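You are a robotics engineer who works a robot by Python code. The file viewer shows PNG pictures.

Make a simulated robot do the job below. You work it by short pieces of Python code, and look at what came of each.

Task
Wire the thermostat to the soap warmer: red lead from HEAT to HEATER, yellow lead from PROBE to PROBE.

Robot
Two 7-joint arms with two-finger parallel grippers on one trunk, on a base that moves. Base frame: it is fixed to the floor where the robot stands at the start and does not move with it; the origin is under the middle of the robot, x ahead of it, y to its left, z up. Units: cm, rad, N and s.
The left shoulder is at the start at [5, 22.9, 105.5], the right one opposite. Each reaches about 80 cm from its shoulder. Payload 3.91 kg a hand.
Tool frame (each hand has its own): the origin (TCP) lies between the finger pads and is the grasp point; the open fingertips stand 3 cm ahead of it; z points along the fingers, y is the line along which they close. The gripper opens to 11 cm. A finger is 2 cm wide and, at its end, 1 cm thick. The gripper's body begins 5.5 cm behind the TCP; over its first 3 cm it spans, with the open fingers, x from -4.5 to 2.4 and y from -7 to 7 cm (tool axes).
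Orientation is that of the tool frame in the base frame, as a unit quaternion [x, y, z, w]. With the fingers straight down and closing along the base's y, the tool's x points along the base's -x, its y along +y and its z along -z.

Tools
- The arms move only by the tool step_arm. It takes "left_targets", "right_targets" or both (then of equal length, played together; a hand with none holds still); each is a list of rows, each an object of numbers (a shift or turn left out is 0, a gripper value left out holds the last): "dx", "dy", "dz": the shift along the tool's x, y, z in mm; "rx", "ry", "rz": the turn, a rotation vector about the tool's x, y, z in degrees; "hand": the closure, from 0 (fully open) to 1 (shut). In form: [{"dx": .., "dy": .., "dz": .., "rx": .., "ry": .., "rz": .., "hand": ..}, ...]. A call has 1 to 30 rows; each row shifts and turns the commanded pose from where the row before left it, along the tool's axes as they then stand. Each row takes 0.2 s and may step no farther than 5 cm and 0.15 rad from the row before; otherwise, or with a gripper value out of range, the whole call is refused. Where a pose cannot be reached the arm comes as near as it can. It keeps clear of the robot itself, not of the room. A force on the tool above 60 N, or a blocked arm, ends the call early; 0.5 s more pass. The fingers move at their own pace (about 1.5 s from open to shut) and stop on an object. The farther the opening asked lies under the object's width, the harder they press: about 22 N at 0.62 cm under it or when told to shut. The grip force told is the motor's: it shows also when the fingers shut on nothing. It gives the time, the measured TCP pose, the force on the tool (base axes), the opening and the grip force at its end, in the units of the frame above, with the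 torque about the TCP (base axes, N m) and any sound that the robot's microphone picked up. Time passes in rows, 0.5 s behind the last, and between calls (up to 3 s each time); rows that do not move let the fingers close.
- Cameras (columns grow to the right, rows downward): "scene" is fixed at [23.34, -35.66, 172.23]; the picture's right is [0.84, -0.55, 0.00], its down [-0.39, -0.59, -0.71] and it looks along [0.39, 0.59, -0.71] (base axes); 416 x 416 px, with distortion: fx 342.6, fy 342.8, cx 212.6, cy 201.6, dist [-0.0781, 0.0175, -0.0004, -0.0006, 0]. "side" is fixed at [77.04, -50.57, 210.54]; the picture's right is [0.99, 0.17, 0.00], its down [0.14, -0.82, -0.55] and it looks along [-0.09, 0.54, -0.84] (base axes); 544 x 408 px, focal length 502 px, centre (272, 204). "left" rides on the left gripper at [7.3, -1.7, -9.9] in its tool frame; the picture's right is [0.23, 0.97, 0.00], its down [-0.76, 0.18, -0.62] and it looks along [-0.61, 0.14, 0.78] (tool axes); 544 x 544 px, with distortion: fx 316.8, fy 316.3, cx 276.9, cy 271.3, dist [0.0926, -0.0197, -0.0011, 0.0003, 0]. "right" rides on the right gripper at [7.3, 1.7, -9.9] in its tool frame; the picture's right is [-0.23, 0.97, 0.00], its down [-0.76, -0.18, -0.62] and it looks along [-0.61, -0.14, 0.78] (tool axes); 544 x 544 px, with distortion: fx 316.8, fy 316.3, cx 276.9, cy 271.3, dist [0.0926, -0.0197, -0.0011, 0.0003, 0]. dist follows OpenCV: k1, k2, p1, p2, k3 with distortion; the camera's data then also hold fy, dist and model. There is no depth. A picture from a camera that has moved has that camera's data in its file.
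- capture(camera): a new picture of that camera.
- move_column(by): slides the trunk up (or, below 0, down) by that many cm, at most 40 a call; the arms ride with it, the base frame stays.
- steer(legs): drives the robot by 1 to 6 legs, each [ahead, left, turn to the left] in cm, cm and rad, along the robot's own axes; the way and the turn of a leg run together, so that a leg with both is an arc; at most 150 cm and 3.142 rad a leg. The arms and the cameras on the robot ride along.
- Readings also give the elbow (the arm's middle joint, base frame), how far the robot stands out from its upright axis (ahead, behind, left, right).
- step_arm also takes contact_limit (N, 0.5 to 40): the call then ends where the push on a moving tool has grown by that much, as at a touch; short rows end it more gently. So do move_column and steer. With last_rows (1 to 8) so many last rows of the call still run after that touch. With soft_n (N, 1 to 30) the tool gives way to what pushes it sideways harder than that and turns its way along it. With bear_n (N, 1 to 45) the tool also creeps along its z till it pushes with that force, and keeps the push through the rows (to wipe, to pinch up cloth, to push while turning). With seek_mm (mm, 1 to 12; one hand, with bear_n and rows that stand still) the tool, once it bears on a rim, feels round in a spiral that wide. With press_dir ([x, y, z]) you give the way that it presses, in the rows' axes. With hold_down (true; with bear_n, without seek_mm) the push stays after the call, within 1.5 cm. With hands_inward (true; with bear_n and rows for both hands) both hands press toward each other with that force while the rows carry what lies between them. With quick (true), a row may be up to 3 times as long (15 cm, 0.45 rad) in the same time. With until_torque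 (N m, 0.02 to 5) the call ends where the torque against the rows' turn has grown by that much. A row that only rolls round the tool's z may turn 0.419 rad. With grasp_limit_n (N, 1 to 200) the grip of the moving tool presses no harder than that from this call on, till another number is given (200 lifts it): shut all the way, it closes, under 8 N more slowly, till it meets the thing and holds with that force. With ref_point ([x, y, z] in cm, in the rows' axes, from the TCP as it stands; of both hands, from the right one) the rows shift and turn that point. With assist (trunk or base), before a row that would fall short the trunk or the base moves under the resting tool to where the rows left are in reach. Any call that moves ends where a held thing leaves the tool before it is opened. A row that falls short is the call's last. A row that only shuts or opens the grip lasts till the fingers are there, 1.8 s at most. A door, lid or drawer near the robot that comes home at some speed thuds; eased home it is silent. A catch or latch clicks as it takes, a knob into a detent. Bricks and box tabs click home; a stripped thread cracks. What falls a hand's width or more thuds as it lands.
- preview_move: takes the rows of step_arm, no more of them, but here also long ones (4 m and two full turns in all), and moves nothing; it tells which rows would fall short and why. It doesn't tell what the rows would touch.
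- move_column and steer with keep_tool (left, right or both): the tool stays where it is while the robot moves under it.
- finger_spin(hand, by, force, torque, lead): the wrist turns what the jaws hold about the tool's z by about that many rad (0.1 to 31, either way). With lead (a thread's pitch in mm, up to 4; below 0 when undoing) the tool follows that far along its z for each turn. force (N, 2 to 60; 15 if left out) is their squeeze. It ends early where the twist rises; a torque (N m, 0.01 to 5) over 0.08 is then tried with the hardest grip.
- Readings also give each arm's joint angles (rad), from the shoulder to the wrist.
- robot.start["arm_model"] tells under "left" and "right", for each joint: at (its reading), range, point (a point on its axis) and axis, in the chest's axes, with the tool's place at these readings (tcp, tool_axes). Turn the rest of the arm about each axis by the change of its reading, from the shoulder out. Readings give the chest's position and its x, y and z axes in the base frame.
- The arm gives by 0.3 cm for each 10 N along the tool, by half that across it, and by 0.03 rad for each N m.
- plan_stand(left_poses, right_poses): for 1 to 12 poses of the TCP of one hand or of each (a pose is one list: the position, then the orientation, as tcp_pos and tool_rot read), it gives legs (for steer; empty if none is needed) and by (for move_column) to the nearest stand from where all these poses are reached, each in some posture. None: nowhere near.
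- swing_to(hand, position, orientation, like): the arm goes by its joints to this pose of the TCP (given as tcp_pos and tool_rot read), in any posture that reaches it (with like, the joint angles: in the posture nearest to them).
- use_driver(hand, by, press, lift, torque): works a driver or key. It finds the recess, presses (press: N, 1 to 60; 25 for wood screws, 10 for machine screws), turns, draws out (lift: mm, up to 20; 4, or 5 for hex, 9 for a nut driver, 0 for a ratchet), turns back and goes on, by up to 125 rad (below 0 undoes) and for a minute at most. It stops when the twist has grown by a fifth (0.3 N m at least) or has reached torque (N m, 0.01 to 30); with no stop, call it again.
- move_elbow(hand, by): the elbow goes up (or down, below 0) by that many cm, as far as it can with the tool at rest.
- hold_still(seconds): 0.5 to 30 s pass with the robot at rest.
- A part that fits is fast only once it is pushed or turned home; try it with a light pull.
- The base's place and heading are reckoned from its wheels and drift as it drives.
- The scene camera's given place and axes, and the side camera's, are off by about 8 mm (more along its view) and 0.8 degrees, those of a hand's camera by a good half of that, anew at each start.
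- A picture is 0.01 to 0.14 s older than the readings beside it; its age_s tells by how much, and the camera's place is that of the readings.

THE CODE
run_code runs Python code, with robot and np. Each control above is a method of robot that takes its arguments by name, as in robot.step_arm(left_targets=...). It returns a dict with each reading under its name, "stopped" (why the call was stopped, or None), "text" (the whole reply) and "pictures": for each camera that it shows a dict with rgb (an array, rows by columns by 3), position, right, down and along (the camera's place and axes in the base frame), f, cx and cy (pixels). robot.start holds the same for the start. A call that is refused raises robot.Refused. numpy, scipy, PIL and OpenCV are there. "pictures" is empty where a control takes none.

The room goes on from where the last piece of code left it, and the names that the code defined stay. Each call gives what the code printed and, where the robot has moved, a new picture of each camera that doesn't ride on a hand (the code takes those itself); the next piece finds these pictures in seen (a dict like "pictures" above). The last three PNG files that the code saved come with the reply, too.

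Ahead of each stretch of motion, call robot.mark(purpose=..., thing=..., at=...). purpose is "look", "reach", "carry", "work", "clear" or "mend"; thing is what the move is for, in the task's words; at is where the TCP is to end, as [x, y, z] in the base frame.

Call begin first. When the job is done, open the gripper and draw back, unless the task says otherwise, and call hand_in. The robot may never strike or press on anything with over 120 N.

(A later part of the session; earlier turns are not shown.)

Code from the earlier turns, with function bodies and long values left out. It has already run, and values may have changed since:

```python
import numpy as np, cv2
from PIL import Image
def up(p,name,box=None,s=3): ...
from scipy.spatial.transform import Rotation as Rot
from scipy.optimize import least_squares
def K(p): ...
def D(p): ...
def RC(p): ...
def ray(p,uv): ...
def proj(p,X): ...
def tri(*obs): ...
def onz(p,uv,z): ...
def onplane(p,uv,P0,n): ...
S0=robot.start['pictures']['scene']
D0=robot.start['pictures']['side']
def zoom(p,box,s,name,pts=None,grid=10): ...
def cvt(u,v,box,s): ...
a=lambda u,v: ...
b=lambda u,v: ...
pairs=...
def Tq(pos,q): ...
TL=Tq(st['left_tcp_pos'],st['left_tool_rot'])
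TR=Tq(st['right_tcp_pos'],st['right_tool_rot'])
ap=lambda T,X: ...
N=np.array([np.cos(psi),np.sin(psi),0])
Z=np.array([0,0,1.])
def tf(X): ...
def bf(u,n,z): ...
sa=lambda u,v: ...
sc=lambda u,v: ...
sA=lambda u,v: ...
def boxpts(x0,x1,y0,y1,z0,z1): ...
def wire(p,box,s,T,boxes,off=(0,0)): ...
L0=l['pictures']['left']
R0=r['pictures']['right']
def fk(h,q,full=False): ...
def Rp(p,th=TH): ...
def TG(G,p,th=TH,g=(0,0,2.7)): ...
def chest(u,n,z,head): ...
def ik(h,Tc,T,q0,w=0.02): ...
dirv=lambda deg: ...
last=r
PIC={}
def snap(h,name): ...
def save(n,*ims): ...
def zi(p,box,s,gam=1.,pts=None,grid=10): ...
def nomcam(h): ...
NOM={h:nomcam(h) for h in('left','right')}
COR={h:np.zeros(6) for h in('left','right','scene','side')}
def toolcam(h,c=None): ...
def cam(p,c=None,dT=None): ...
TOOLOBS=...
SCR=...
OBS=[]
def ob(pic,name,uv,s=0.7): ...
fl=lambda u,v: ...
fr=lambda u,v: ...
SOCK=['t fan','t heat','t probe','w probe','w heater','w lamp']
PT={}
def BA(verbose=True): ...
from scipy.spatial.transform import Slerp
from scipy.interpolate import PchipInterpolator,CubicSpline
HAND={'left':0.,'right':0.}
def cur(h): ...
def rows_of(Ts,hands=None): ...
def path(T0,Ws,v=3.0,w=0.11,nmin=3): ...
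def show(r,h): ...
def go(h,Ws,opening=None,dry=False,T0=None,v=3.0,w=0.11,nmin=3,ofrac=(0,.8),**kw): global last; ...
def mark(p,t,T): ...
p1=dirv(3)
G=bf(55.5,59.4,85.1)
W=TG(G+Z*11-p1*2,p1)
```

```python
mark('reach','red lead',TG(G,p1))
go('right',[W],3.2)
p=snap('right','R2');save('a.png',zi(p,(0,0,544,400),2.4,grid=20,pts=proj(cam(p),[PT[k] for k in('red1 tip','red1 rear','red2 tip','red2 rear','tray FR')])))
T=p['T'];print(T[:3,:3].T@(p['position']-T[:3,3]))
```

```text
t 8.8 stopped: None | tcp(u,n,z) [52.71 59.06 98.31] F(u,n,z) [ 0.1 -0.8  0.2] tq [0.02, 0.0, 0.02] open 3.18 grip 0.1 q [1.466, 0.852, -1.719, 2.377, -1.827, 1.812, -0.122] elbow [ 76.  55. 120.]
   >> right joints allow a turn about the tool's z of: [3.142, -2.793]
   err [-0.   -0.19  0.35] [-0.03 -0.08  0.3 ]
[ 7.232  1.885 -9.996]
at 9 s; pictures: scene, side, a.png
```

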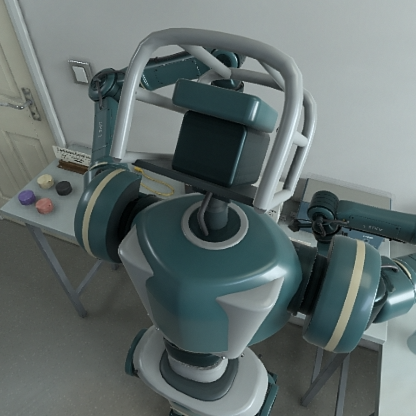

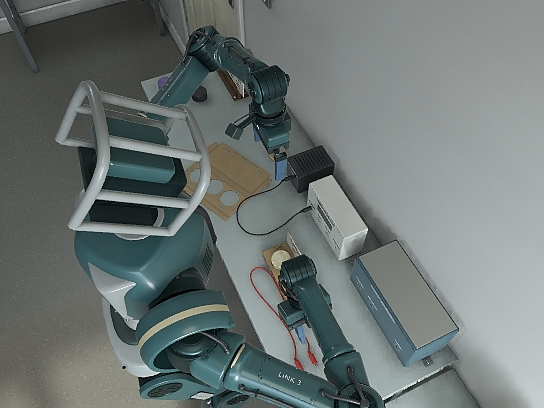

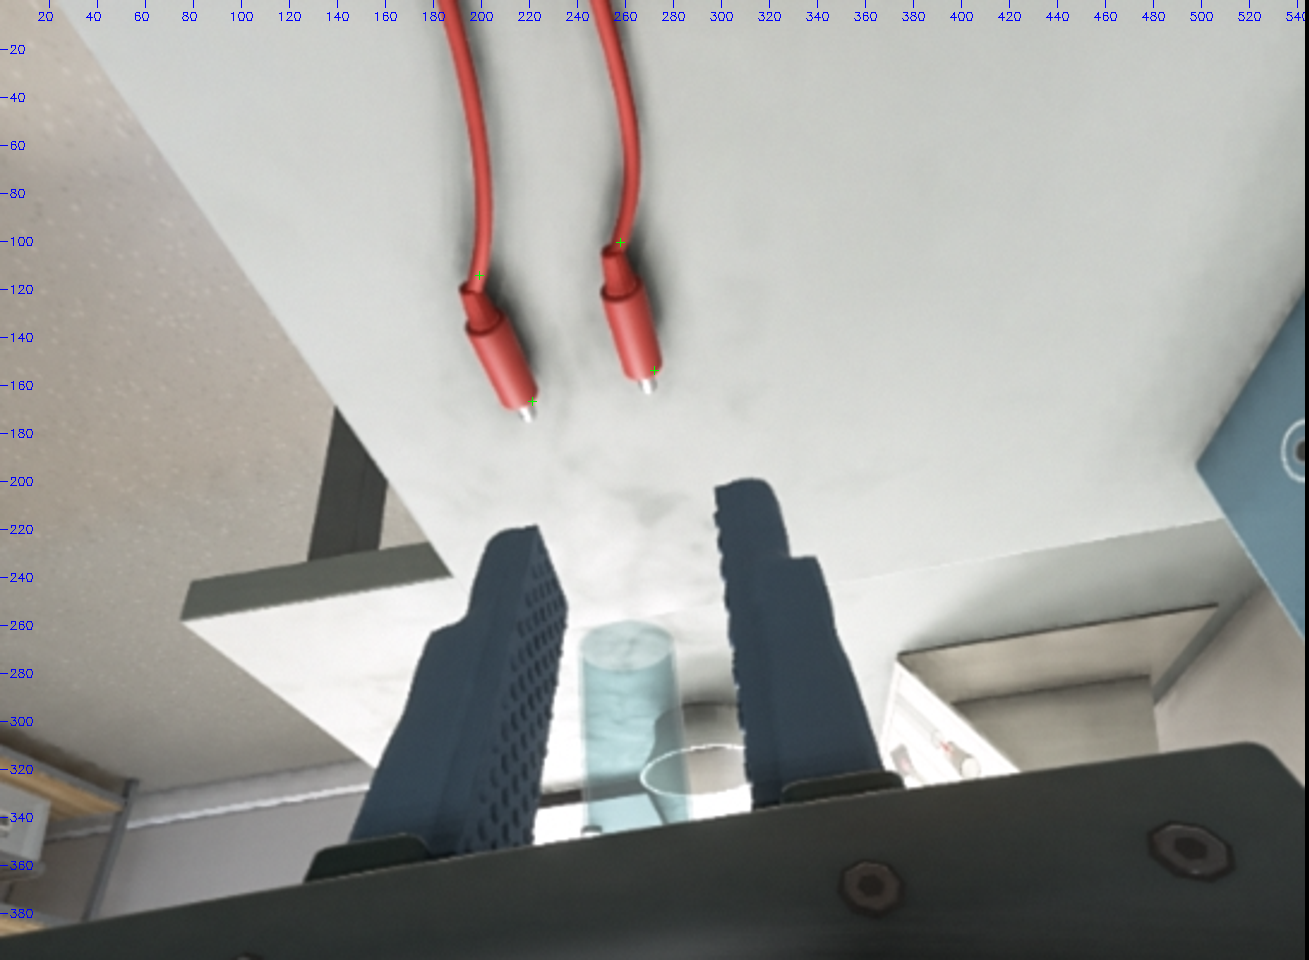

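```python
p2=robot.capture(camera='right');print(p2['text']);p2=p2['pictures']['right'];print(p['position'],p2['position'],p['age_s'],p2['age_s'],T[:3,3])
print(RC(p)-RC(p2))
print('vase',tf(onz(cam(p),(261,268),84.4)),tf(onz(cam(p),(280,268),84.4)),tf(onz(cam('S0'),(415,345),84.4)))
save('a.png',zi(p,(180,90,290,185),10,grid=5),)
q2=dict(p);q2['rgb']=p2['rgb'];save('b.png',zi(q2,(180,90,290,185),10,grid=5),)
```

```text
taken
[ 73.84  -0.21 105.22] [ 73.84  -0.21 105.22] 0.034 0.034 [78.6  -9.45 98.31]
[[0. 0. 0.]
 [0. 0. 0.]
 [0. 0. 0.]]
vase [74.149 55.355 84.4  ] [74.826 57.557 84.4  ] [78.985 51.057 84.4  ]
at 9 s; pictures: a.png, b.png
```

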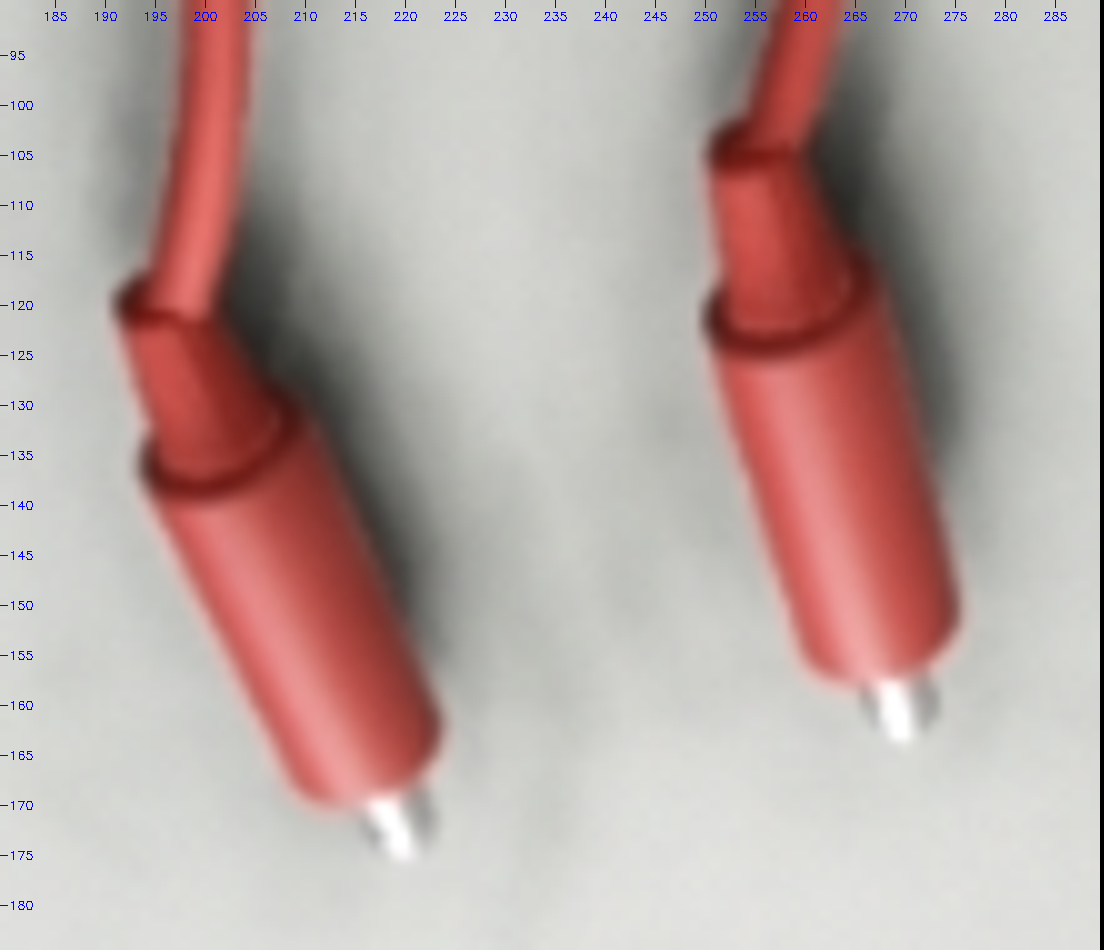

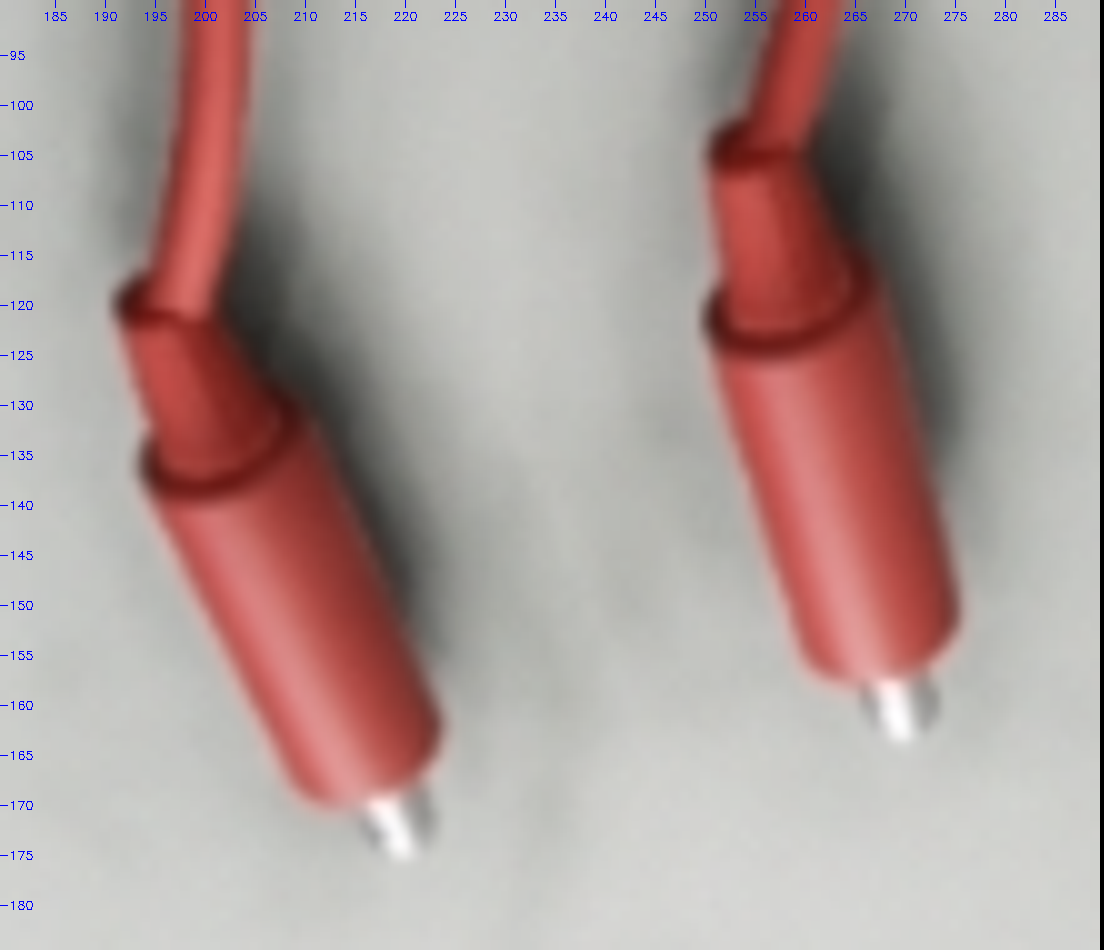

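```python
c=cam(p)
print('corner2',[ (tf(x[0]),x[1]) for x in [tri((c,(75.5,257.5)),(cam('R0'),(177,315)))]])
print('corner1',tf(tri((c,(188,240)),(cam('S0'),sa(1156,634)))[0]))
for z in (70,75,78,80,84): print(z,tf(onz(c,(261,268),z)),tf(onz(c,(280,268),z)),tf(onz(cam('S0'),(407.5,342),z)),tf(onz(cam('S0'),sa(1146,642),z)),tf(onz(c,(75.5,257.5),z)))
save('a.png',zi(p,(220,240,330,360),8,1.5),zi(S0,(370,280,416,400),8))
print(last['chest position'],last['robot x, y, heading'])
for z in range(75,125,10): print(z,[proj(cam(k),bf(82,54,z)).round(0) for k in('S0','D0','R1','L1','R2')])
```

```text
corner2 [(array([72.407, 32.225, 79.521]), [0.4, 0.3])]
corner1 [70.443 48.972 83.086]
70 [96.51  51.569 70.   ] [97.668 55.331 70.   ] [83.034 59.73  70.   ] [75.403 56.484 70.   ] [83.766 21.422 70.   ]
75 [88.746 52.883 75.   ] [89.737 56.104 75.   ] [80.964 56.78  75.   ] [73.711 53.695 75.   ] [77.836 27.077 75.   ]
78 [84.087 53.672 78.   ] [84.978 56.568 78.   ] [79.722 55.01  78.   ] [72.697 52.022 78.   ] [74.279 30.47  78.   ]
80 [80.981 54.198 80.   ] [81.806 56.877 80.   ] [78.894 53.83  80.   ] [72.02  50.907 80.   ] [71.907 32.732 80.   ]
84 [74.77 55.25 84.  ] [75.461 57.495 84.   ] [77.238 51.47  84.   ] [70.667 48.675 84.   ] [67.164 37.257 84.   ]
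[41.64, -7.33, 122.46] [41.74, -7.35, 0.568]
75 [array([411., 352.]), array([341., 480.]), array([ -50., -100.]), array([-236., -157.]), array([259., 245.])]
85 [array([428., 337.]), array([346., 476.]), array([-143., -127.]), array([-268., -126.]), array([263., 302.])]
95 [array([447., 320.]), array([352., 471.]), array([-268., -142.]), array([146., 186.]), array([268., 376.])]
105 [array([469., 299.]), array([359., 465.]), array([413., 344.]), array([6473., 3437.]), array([275., 476.])]
115 [array([496., 274.]), array([367., 459.]), array([355041., 132799.]), array([340493., 138268.]), array([285., 624.])]
at 9 s; pictures: a.png
```

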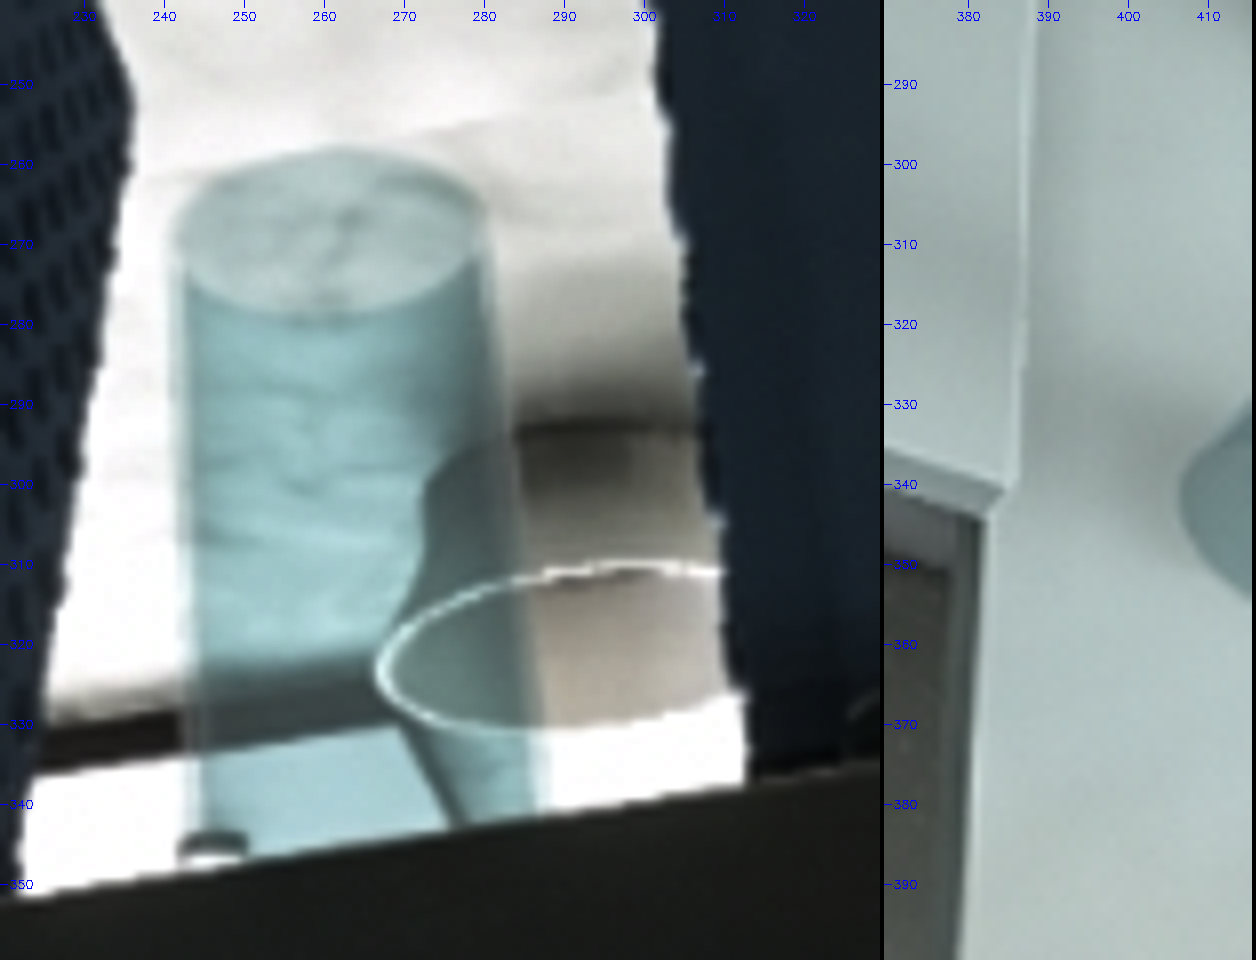

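```python
kp={'r1 back':(258.4,120),'r1 front':(267.3,152.6),'r1 boot':(255.2,104.2),'r1 pin':(270,161),'r2 back':(201.7,133.6),'r2 front':(216,165),'r2 boot':(195.8,119),'r2 pin':(219.8,172.5)}
ob('R2','w lamp',(543,187.5),1.5);ob('R2','warm BFR',(498,194),1)
for op,uv in [((1,-1.59,3),(223.5,218.5)),((-1,-1.59,3),(236,251.5)),((1,1.59,3),(297.3,202.5))]:
    print(proj(toolcam('right'),op),uv);TOOLOBS['right'].append((op,uv))
BA(False)
for z in(84.6,85.0):
    print({k:tf(onz(cam(p),uv,z)).round(2).tolist()[:2] for k,uv in kp.items()})
print(tf(PT['red1 rear']),tf(PT['warm BFR']),COR['right'])
```

```text
[224.279 216.934] (223.5, 218.5)
[238.012 253.027] (236, 251.5)
[295.161 201.877] (297.3, 202.5)
{'r1 back': [55.56, 59.06], 'r1 front': [58.17, 59.17], 'r1 boot': [54.49, 59.08], 'r1 pin': [58.95, 59.23], 'r2 back': [55.71, 55.04], 'r2 front': [58.39, 55.14], 'r2 boot': [54.66, 55.05], 'r2 pin': [59.13, 55.2]}
{'r1 back': [55.3, 59.09], 'r1 front': [57.86, 59.2], 'r1 boot': [54.25, 59.11], 'r1 pin': [58.62, 59.26], 'r2 back': [55.45, 55.16], 'r2 front': [58.08, 55.25], 'r2 boot': [54.42, 55.17], 'r2 pin': [58.8, 55.31]}
[54.127 59.135 85.049] [67.395 78.74  84.847] [-0.131  0.404  0.385 -0.005 -0.01   0.001]
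at 9 s; pictures: none, as the robot has not moved
```

```python
TOOLOBS['right']=TOOLOBS['right'][:4]
p1=dirv(2.4);G=bf(56.2,59.12,84.95)
go('right',[TG(G+Z*3.2-p1*.3,p1)],v=2.5)
p=snap('right','R3');T=p['T'];print(T[:3,:3].T@(p['position']-T[:3,3]))
pp=proj(cam(p),[onz(cam('R2'),uv,85) for uv in kp.values()]);print(pp)
save('a.png',zi(p,(160,140,330,270),7.5,pts=pp,grid=5))
save('b.png',zi(p,(0,0,544,400),2,grid=20))
```

```text
t 10.4 stopped: None | tcp(u,n,z) [54.84 59.28 90.82] F(u,n,z) [-0.2 -0.7  0. ] tq [0.03, 0.04, 0.0] open 3.18 grip 0.0 q [1.344, 0.894, -1.868, 2.29, -2.063, 1.665, -0.175] elbow [ 77.  53. 116.]
   >> right joints allow a turn about the tool's z of: [3.316, -2.967]
   err [ 0.08  0.21 -0.17] [ 0.19 -0.14  0.08]
[ 7.315  1.661 -9.813]
[[254.32  174.531]
 [266.823 209.862]
 [249.498 156.553]
 [270.45  218.612]
 [178.256 191.103]
 [200.052 224.318]
 [168.652 174.912]
 [205.555 231.948]]
at 10 s; pictures: scene, side, a.png, b.png
```

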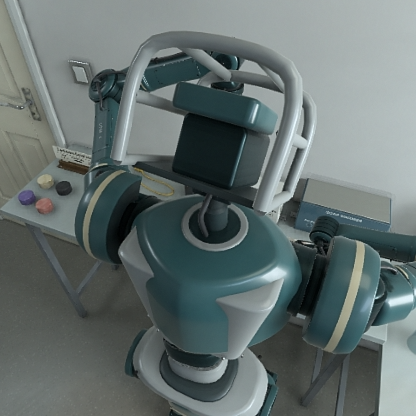

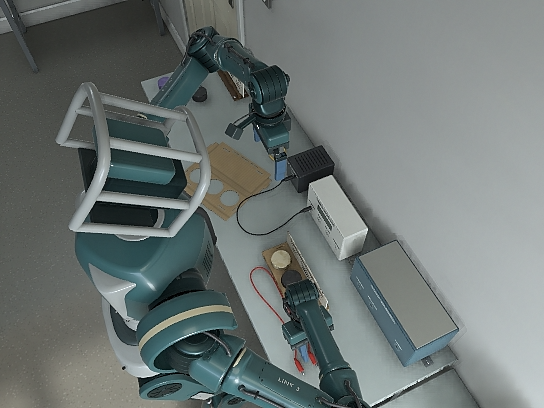

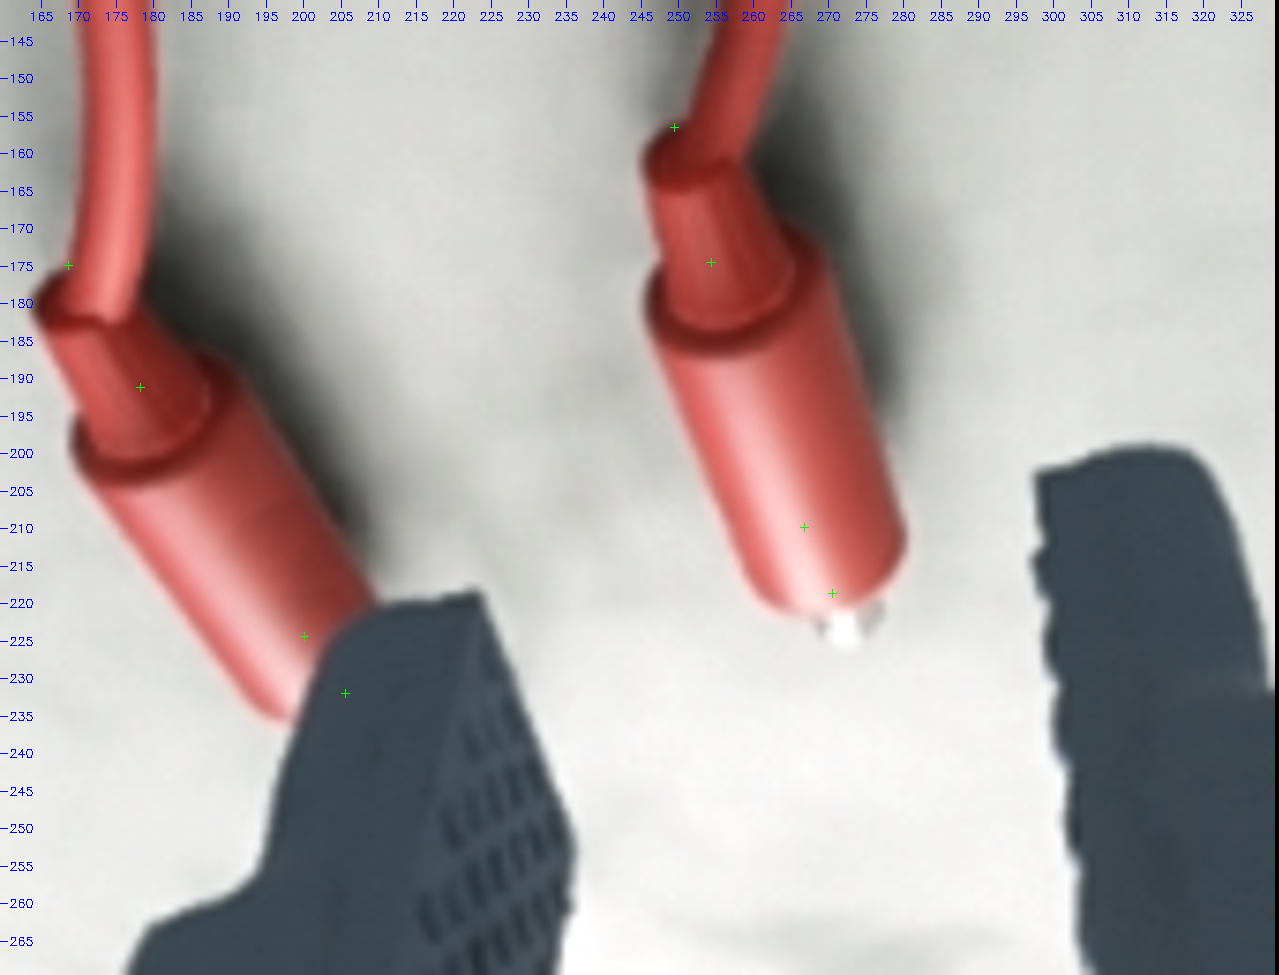

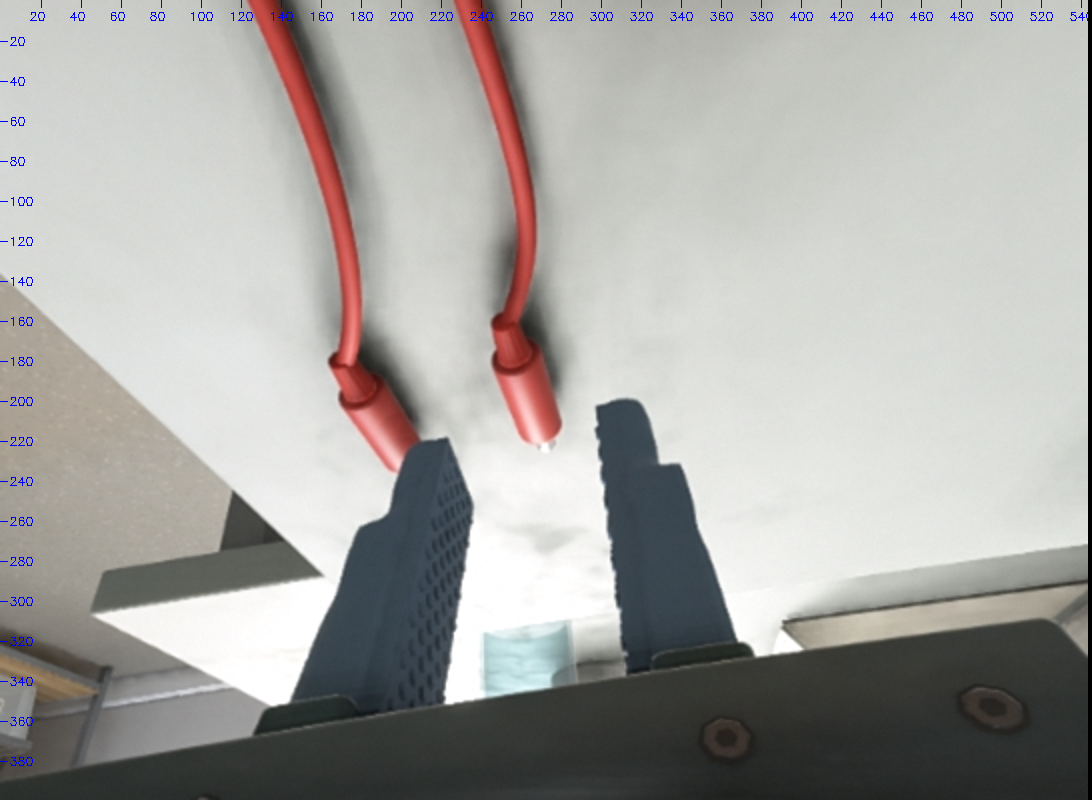

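```python
def avgT(p):
    h=p['h'];T=p.setdefault('Traw',p['T'].copy());pos,M=NOM[h];u_,_,vt=np.linalg.svd(RC(p));Rc=(u_@vt).T@M
    R=Rot.from_matrix([T[:3,:3],Rc]).mean().as_matrix();A=np.eye(4);A[:3,:3]=R;A[:3,3]=(T[:3,3]+p['position']-R@pos)/2;p['T']=A;return A
for k,p_ in PIC.items():
    if p_['h'] in NOM: avgT(p_)
kp3={'r1 back':(257.7,178.3),'r1 front':(269.7,213.5),'r1 boot':(251.8,160),'r2 back':(180.8,195.3),'r2 boot':(170.8,179.3)}
for k,uv in kp3.items(): ob('R3',k,uv,.6);ob('R2',k,kp[k],.6)
BA()
for k in kp3: print(k,tf(PT[k]).round(2))
for k in('R2','R3'): print(PIC[k]['dT'][:3,3])
c=cam('R3');print('diam',np.hypot(269.8-245.5,181.5-175)/316.8*np.linalg.norm(PT['r1 back']-c['position']))
```

```text
('left', 'pads', [[0.4, -0.7], [0.2, 0.7], [0.3, -0.7], [-0.7, 1.3]])
('left', 'screws', [[-0.1, 0.2], [-0.4, 0.3], [-0.5, -0.3], [0.4, -0.4]])
('right', 'pads', [[-0.1, -0.6], [0.7, 0.7], [0.1, -0.1], [-0.3, 0.1]])
('right', 'screws', [[-0.2, 0.2], [-0.0, 0.1], [-0.2, -0.3]])
('D0', {})
('L1', {'t fan': [0.1, -0.0], 't heat': [0.0, 0.0], 't probe': [0.0, 0.0], 'therm TFL': [-0.5, 0.2], 'therm BFR': [-0.3, 0.6], 'card TL': [-0.4, -0.8], 'card TR': [0.3, -1.0], 'tray FL': [-0.6, -0.4], 'w probe': [0.2, -0.1], 'w heater': [-2.1, 0.2], 'y1 rear': [0.3, -0.4], 'y2 rear': [-0.1, 0.5]})
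('R1', {'w lamp': [-0.1, -0.1], 'w heater': [0.0, 0.0], 'w probe': [-0.0, 0.0], 'warm TFR': [0.4, 0.5], 'warm TBR': [-1.4, -0.8]})
('R2', {'w lamp': [0.6, -1.2], 'warm BFR': [0.1, 0.0], 'r1 back': [0.2, 0.0], 'r1 front': [0.0, 0.0], 'r1 boot': [-0.4, -0.0], 'r2 back': [0.2, 0.1], 'r2 boot': [0.1, 0.0]})
('R3', {'r1 back': [-0.1, -0.0], 'r1 front': [-0.0, -0.0], 'r1 boot': [0.3, 0.0], 'r2 back': [-0.2, -0.1], 'r2 boot': [-0.1, -0.0]})
('S0', {})
{'left': [-0.44, 0.12, -0.2, -0.09, 0.01, -0.21], 'right': [-0.1, 0.4, 0.39, -0.14, -0.58, -0.02], 'scene': [0.6, 2.08, -1.53, 0.04, -0.88, -0.18], 'side': [-0.09, 1.32, -0.03, 0.19, -0.0, -0.21]} [ 2.234 -6.258  2.495  4.545]
r1 back [54.98 59.28 85.6 ]
r1 front [57.47 59.39 85.61]
r1 boot [53.98 59.26 85.54]
r2 back [55.13 55.46 85.61]
r2 boot [54.09 55.47 85.66]
[-0.002  0.03  -0.001]
[ 0.021 -0.01  -0.002]
diam 1.236602480751764
at 10 s; pictures: none, as the robot has not moved
```

```python
_snap=snap
def snap(h,name):
    p=_snap(h,name);avgT(p);EST[h]=(last['time_s'],p['T'].copy());return p
EST={'right':(last['time_s'],PIC['R3']['T'].copy())}
def cur(h):
    if h in EST and EST[h][0]==last['time_s']: return EST[h][1]
    return Tq(last[h+'_tcp_pos'],last[h+'_tool_rot'])
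G=bf(55.92,59.3,85.0)
go('right',[TG(G+Z*1.6,p1),TG(G,p1)],v=.5,contact_limit=2.5)
p=snap('right','R4');print('G',tf(ap(p['T'],[0,0,2.7])),'corner',tf(ap(p['T'],[1,0,3])))
pp=proj(cam(p),[PT[k] for k in kp3]);print(pp)
save('a.png',zi(p,(160,170,330,300),7.5,.8,pts=pp,grid=5))
```

```text
t 12.6 stopped: stopped in row 9 (right hand): the force on the tool changed by as much as was asked; the commanded pose now lies on the row's line, as far along as the tool got | tcp(u,n,z) [55.06 59.34 88.13] F(u,n,z) [2.  1.3 2.5] tq [-0.15, -0.04, 0.04] open 3.18 grip 0.0 q [1.29, 0.881, -1.899, 2.244, -2.133, 1.621, -0.176] elbow [ 77.  53. 116.]
   >> right joints allow a turn about the tool's z of: [3.491, -2.967]
   >> stopped in row 9 (right hand): the force on the tool changed by as much as was asked; the commanded pose now lies on the row's line, as far along as the tool got
   err [-0.26  0.08 -0.54] [ 0.15 -0.26  0.14]
G [55.961 59.333 85.63 ] corner [55.127 59.299 85.004]
[[258.988 217.946]
 [272.096 250.823]
 [252.942 200.339]
 [173.736 235.495]
 [162.242 220.752]]
at 13 s; pictures: scene, side, a.png
```

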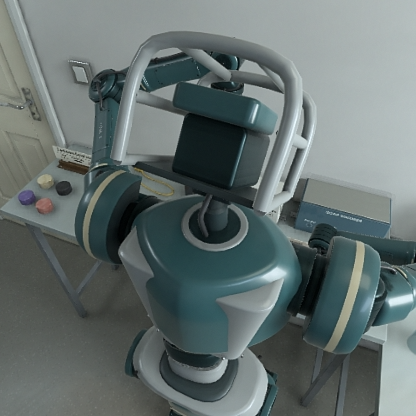

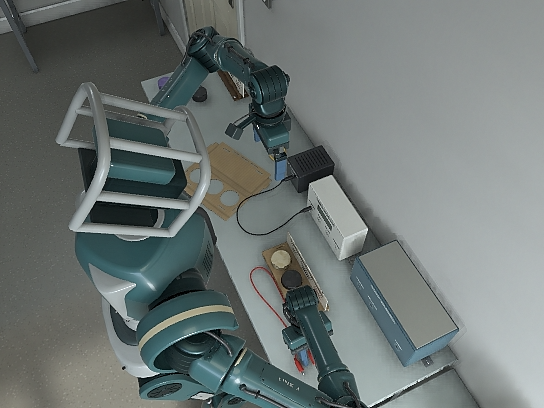

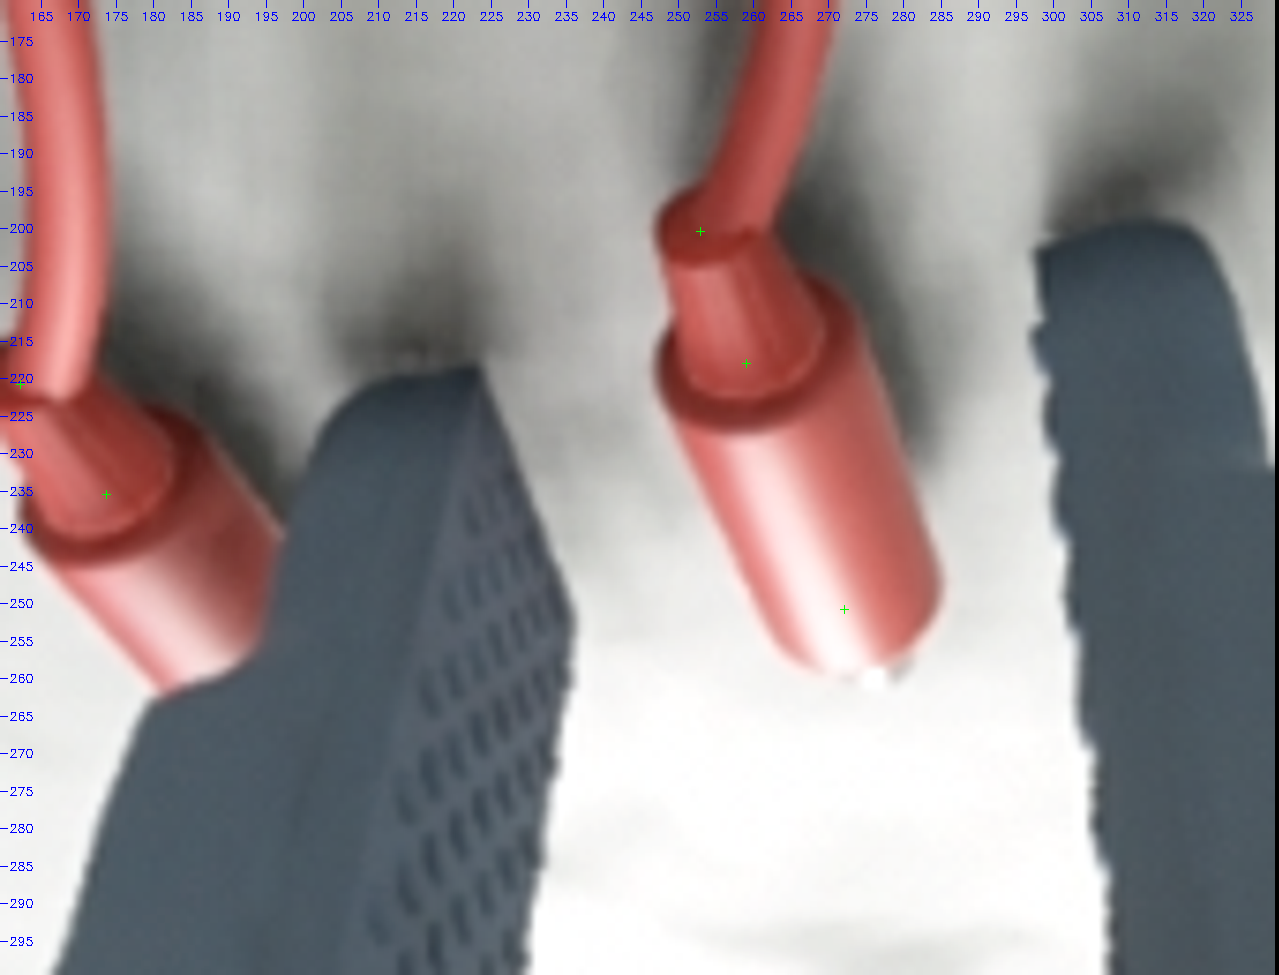

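```python
kp4={'r1 back':(260.5,217),'r1 front':(273.6,249.8),'r1 boot':(254.5,199.3)}
for k,uv in kp4.items(): ob('R4',k,uv,.6)
last=robot.step_arm(right_targets=[{'dz':-0.4,'hand':0.8},{'hand':1.0}]);HAND['right']=1.;show(last,'right')
p=snap('right','R5')
save('a.png',zi(p,(210,170,330,300),7.5,.8,grid=5))
```

```text
t 13.6 stopped: None | tcp(u,n,z) [54.95 59.17 88.16] F(u,n,z) [ 0.9 -0.  -0.5] tq [0.02, 0.04, -0.01] open 1.1 grip 22.5 q [1.288, 0.878, -1.899, 2.244, -2.133, 1.623, -0.173] elbow [ 77.  53. 116.]
   >> right joints allow a turn about the tool's z of: [3.491, -2.967]
at 14 s; pictures: scene, side, a.png
```

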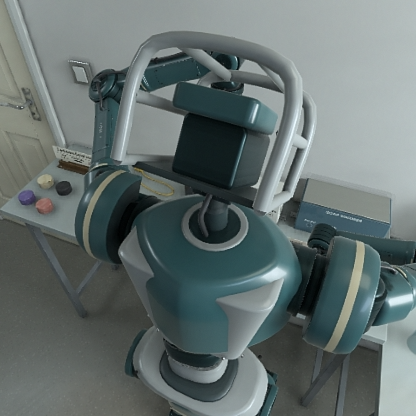

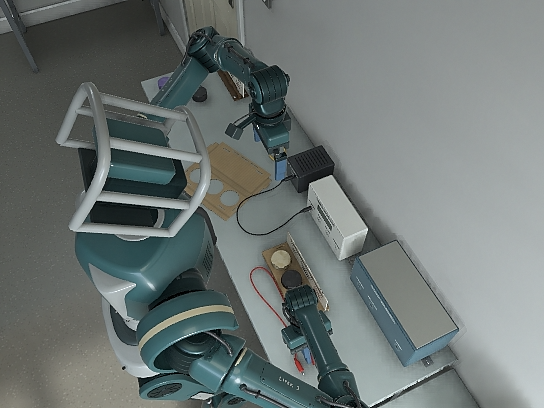

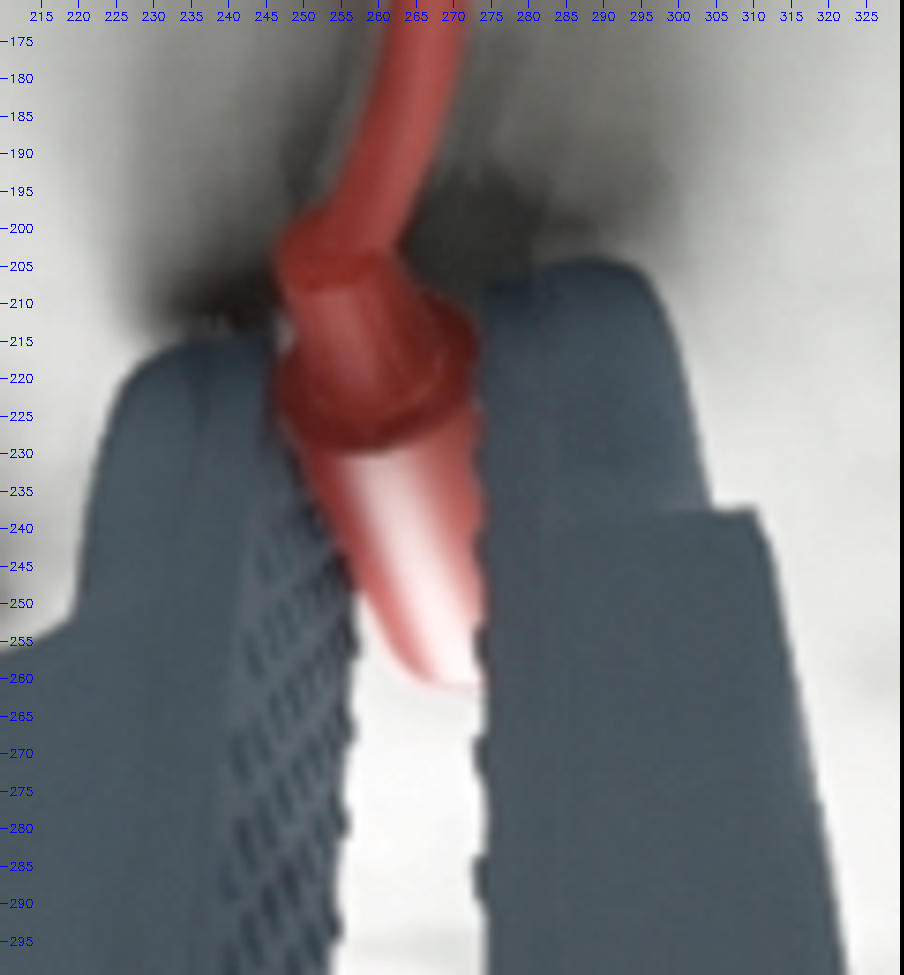

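```python
Ws=[TG(bf(*g),dirv(d)) for g,d in [((58.3,59.9,88.0),10),((62,65.5,88.8),48),((57.5,72,89),84),((48.5,73.8,89),90)]]
mark('carry','red lead to HEAT',TG(bf(27.4,77.4,88.7),N))
Ts=go('right',Ws,v=2.4,dry=True)
go('right',Ws,v=2.4)
p=snap('right','R6');pl=snap('left','L2')
save('a.png',zi(p,(0,0,544,400),2.4,grid=20,pts=proj(cam(p),[PT[k] for k in SOCK[2:]])))
save('b.png',zi(pl,(0,0,300,220),4,grid=20))
```

```text
19 rows
every row is in reach
t 17.9 stopped: None | tcp(u,n,z) [48.52 73.06 91.64] F(u,n,z) [ 0.5 -0.2  0. ] tq [-0.01, -0.03, 0.02] open 1.1 grip 21.7 q [1.513, 0.801, -1.943, 2.047, -2.175, 1.136, -1.752] elbow [ 74.  56. 120.]
   >> right joints allow a turn about the tool's z of: [5.585, -1.571]
   err [-0.21 -0.02 -0.03] [-0.2  -0.21 -0.18]
at 18 s; pictures: scene, side, a.png, b.png
```

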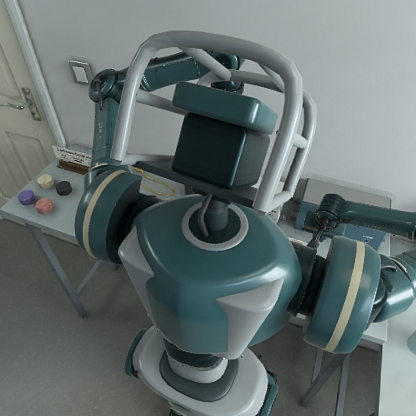

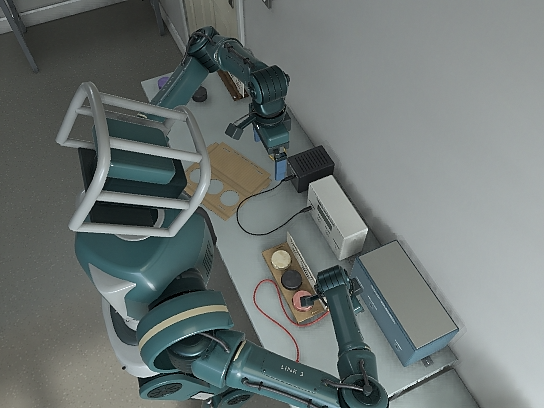

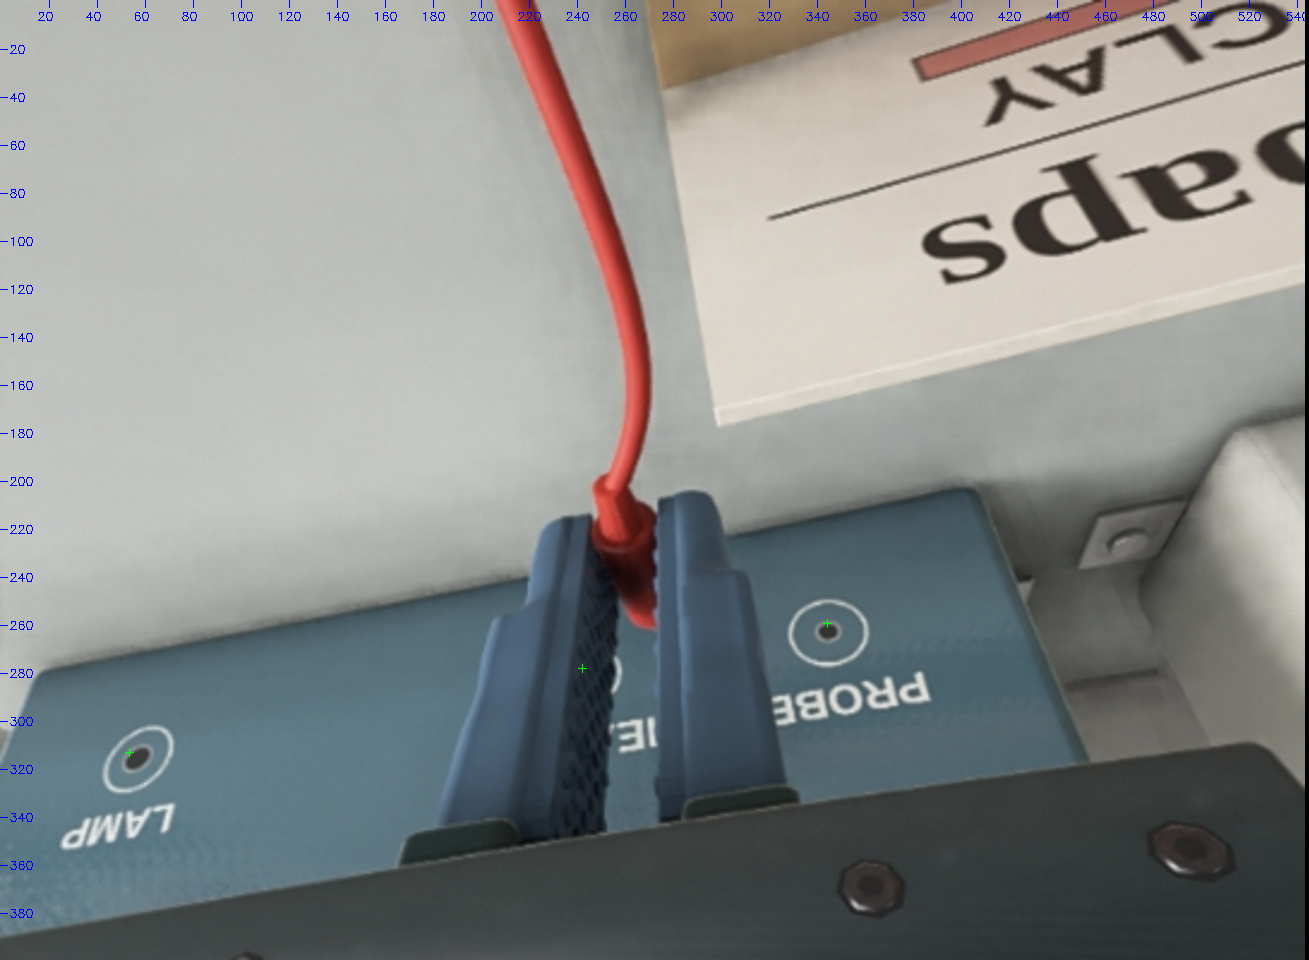

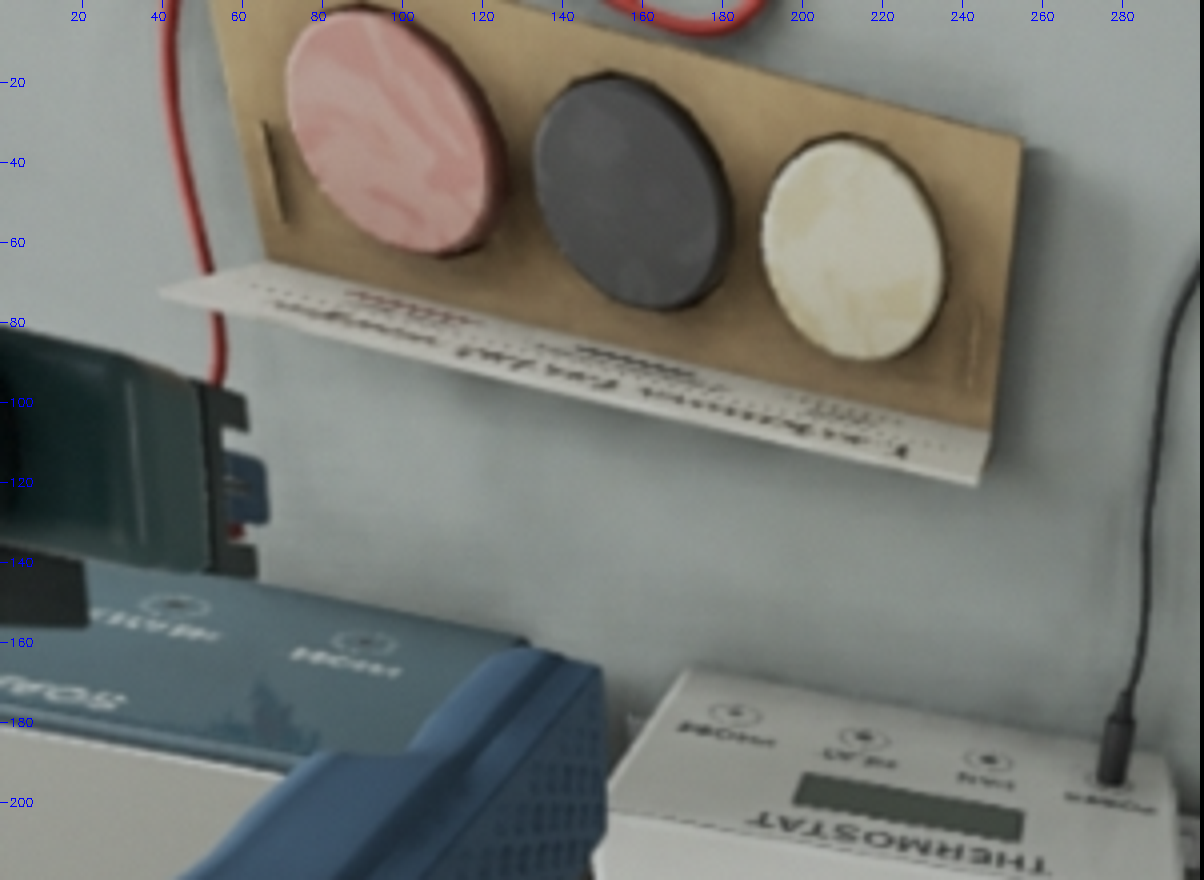

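```python
from scipy.ndimage import map_coordinates
from scipy.optimize import minimize
def panel():
    S=np.array([PT[n] for n in SOCK]);d=S[-1]-S[0];d[2]=0;d/=np.linalg.norm(d);return d,np.cross(Z,d)
def ringfit(pn,name,r0=.93,sign=None,rng=.5,mask=None):
    c=cam(pn);g=PIC[pn]['rgb'].astype(float).mean(2);uu,nn=panel();X0=PT[name]
    sign=sign or (1 if name[0]=='w' else -1);an=np.linspace(0,2*np.pi,72,endpoint=False);E=np.outer(np.cos(an),uu)+np.outer(np.sin(an),Z)
    def sc(x):
        I=[]
        for dr in(-.16,0,.16):
            q=proj(c,X0+x[0]*uu+x[1]*Z+(x[2]+dr)*E);I.append(map_coordinates(g,q.T[::-1],order=3,prefilter=False))
            if dr==0:q0=q
        v_=np.minimum(sign*(I[1]-I[0]),sign*(I[1]-I[2]))*.5+.5*sign*(I[1]-(I[0]+I[2])/2)
        if mask is not None: v_=v_*mask(q0)
        return -np.clip(v_,0,None).mean()
    best=min(((sc((x,y,r0)),x,y) for x in np.arange(-rng,rng+.01,.07) for y in np.arange(-rng,rng+.01,.07)))
    s=minimize(sc,[best[1],best[2],r0],method='Nelder-Mead',options=dict(xatol=.003,fatol=.01,initial_simplex=np.array([best[1],best[2],r0])+np.vstack([np.zeros(3),.04*np.eye(3)])))
    uv=proj(c,X0+s.x[0]*uu+s.x[1]*Z);print(pn,name,'off',s.x.round(3),'score',round(-s.fun,1),'uv',uv.round(1));return uv
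for nme in('w probe','w lamp'): ob('R6',nme,ringfit('R6',nme),.3)
ob('R6','card TR',(298.5,173.5),1.5)
OBS[:]=[o for o in OBS if not(o[0]=='L1' and o[1]=='w heater')]
for nme in('t fan','t heat','t probe','w probe','w heater'): ob('L2',nme,ringfit('L2',nme),.4)
BA()
for k in SOCK+['card TR','card TL']: print(k,tf(PT[k]).round(2))
save('a.png',zi(PIC['R4'],(230,180,300,280),6,.8,grid=5),zi(PIC['R5'],(230,180,300,280),6,.8,grid=5),zi(PIC['R6'],(230,180,300,280),6,.8,grid=5))
save('b.png',zi(seen['side'],(240,220,380,380),6))
```

```text
R6 w probe off [0.027 0.249 0.86 ] score 71.3 uv [344.6 262.9]
R6 w lamp off [-0.342  0.252  0.855] score 58.5 uv [ 57.3 315.7]
L2 t fan off [-0.021  0.157  0.85 ] score 2.0 uv [246.7 189.7]
L2 t heat off [-0.042  0.224  0.856] score 2.2 uv [215.7 184.2]
L2 t probe off [-0.081  0.215  0.85 ] score 2.5 uv [183.4 178.1]
L2 w probe off [-0.051  0.231  0.843] score 2.8 uv [ 90.7 160.2]
L2 w heater off [-0.116  0.276  0.842] score 3.2 uv [ 43.5 151.1]
('left', 'pads', [[0.4, -0.6], [0.3, 0.8], [0.1, -0.6], [-0.9, 1.3]])
('left', 'screws', [[-0.2, 0.2], [-0.5, 0.2], [-0.3, -0.4], [0.7, -0.6]])
('right', 'pads', [[0.0, -0.5], [0.9, 0.6], [-0.1, -0.0], [-0.5, 0.0]])
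('right', 'screws', [[-0.5, 0.3], [0.1, 0.2], [0.3, -0.1]])
('D0', {})
('L1', {'t fan': [0.1, -0.1], 't heat': [-0.0, 0.1], 't probe': [0.1, 0.1], 'therm TFL': [-0.6, 0.4], 'therm BFR': [-0.4, 0.6], 'card TL': [-0.5, -0.7], 'card TR': [-0.1, -0.7], 'tray FL': [-0.6, -0.4], 'w probe': [-0.4, -0.0], 'y1 rear': [0.3, -0.4], 'y2 rear': [-0.1, 0.5]})
('L2', {'t fan': [0.0, 0.0], 't heat': [0.0, -0.1], 't probe': [-0.1, -0.1], 'w probe': [0.0, 0.0], 'w heater': [-0.0, -0.1]})
('R1', {'w lamp': [0.1, -0.0], 'w heater': [-0.0, 0.1], 'w probe': [-0.1, 0.1], 'warm TFR': [0.3, 0.8], 'warm TBR': [-1.4, -0.7]})
('R2', {'w lamp': [2.8, -1.6], 'warm BFR': [0.4, 0.1], 'r1 back': [0.2, 0.0], 'r1 front': [0.1, 0.0], 'r1 boot': [-0.5, -0.0], 'r2 back': [0.2, 0.1], 'r2 boot': [0.0, 0.0]})
('R3', {'r1 back': [-0.1, -0.0], 'r1 front': [0.1, -0.1], 'r1 boot': [0.3, -0.0], 'r2 back': [-0.1, -0.0], 'r2 boot': [-0.0, -0.0]})
('R4', {'r1 back': [-0.0, 0.0], 'r1 front': [-0.1, 0.1], 'r1 boot': [0.0, 0.0]})
('R6', {'w probe': [0.1, -0.0], 'w lamp': [-0.1, -0.0], 'card TR': [0.0, -0.1]})
('S0', {})
{'left': [-0.39, 0.12, -0.18, 0.09, 0.04, -0.19], 'right': [-0.03, 0.4, 0.41, 0.13, -0.66, -0.08], 'scene': [0.69, 2.21, -1.45, 0.04, -0.89, -0.18], 'side': [-0.04, 1.42, 0.01, 0.18, -0.02, -0.22]} [ 2.28  -6.265  2.495  4.542]
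t fan [22.61 78.64 88.57]
t heat [27.38 78.66 88.57]
t probe [32.21 78.68 88.57]
w probe [45.02 78.72 88.57]
w heater [51.01 78.75 88.56]
w lamp [63.05 78.81 88.56]
card TR [46.61 68.04 92.42]
card TL [23.91 68.06 92.15]
at 18 s; pictures: a.png, b.png
```

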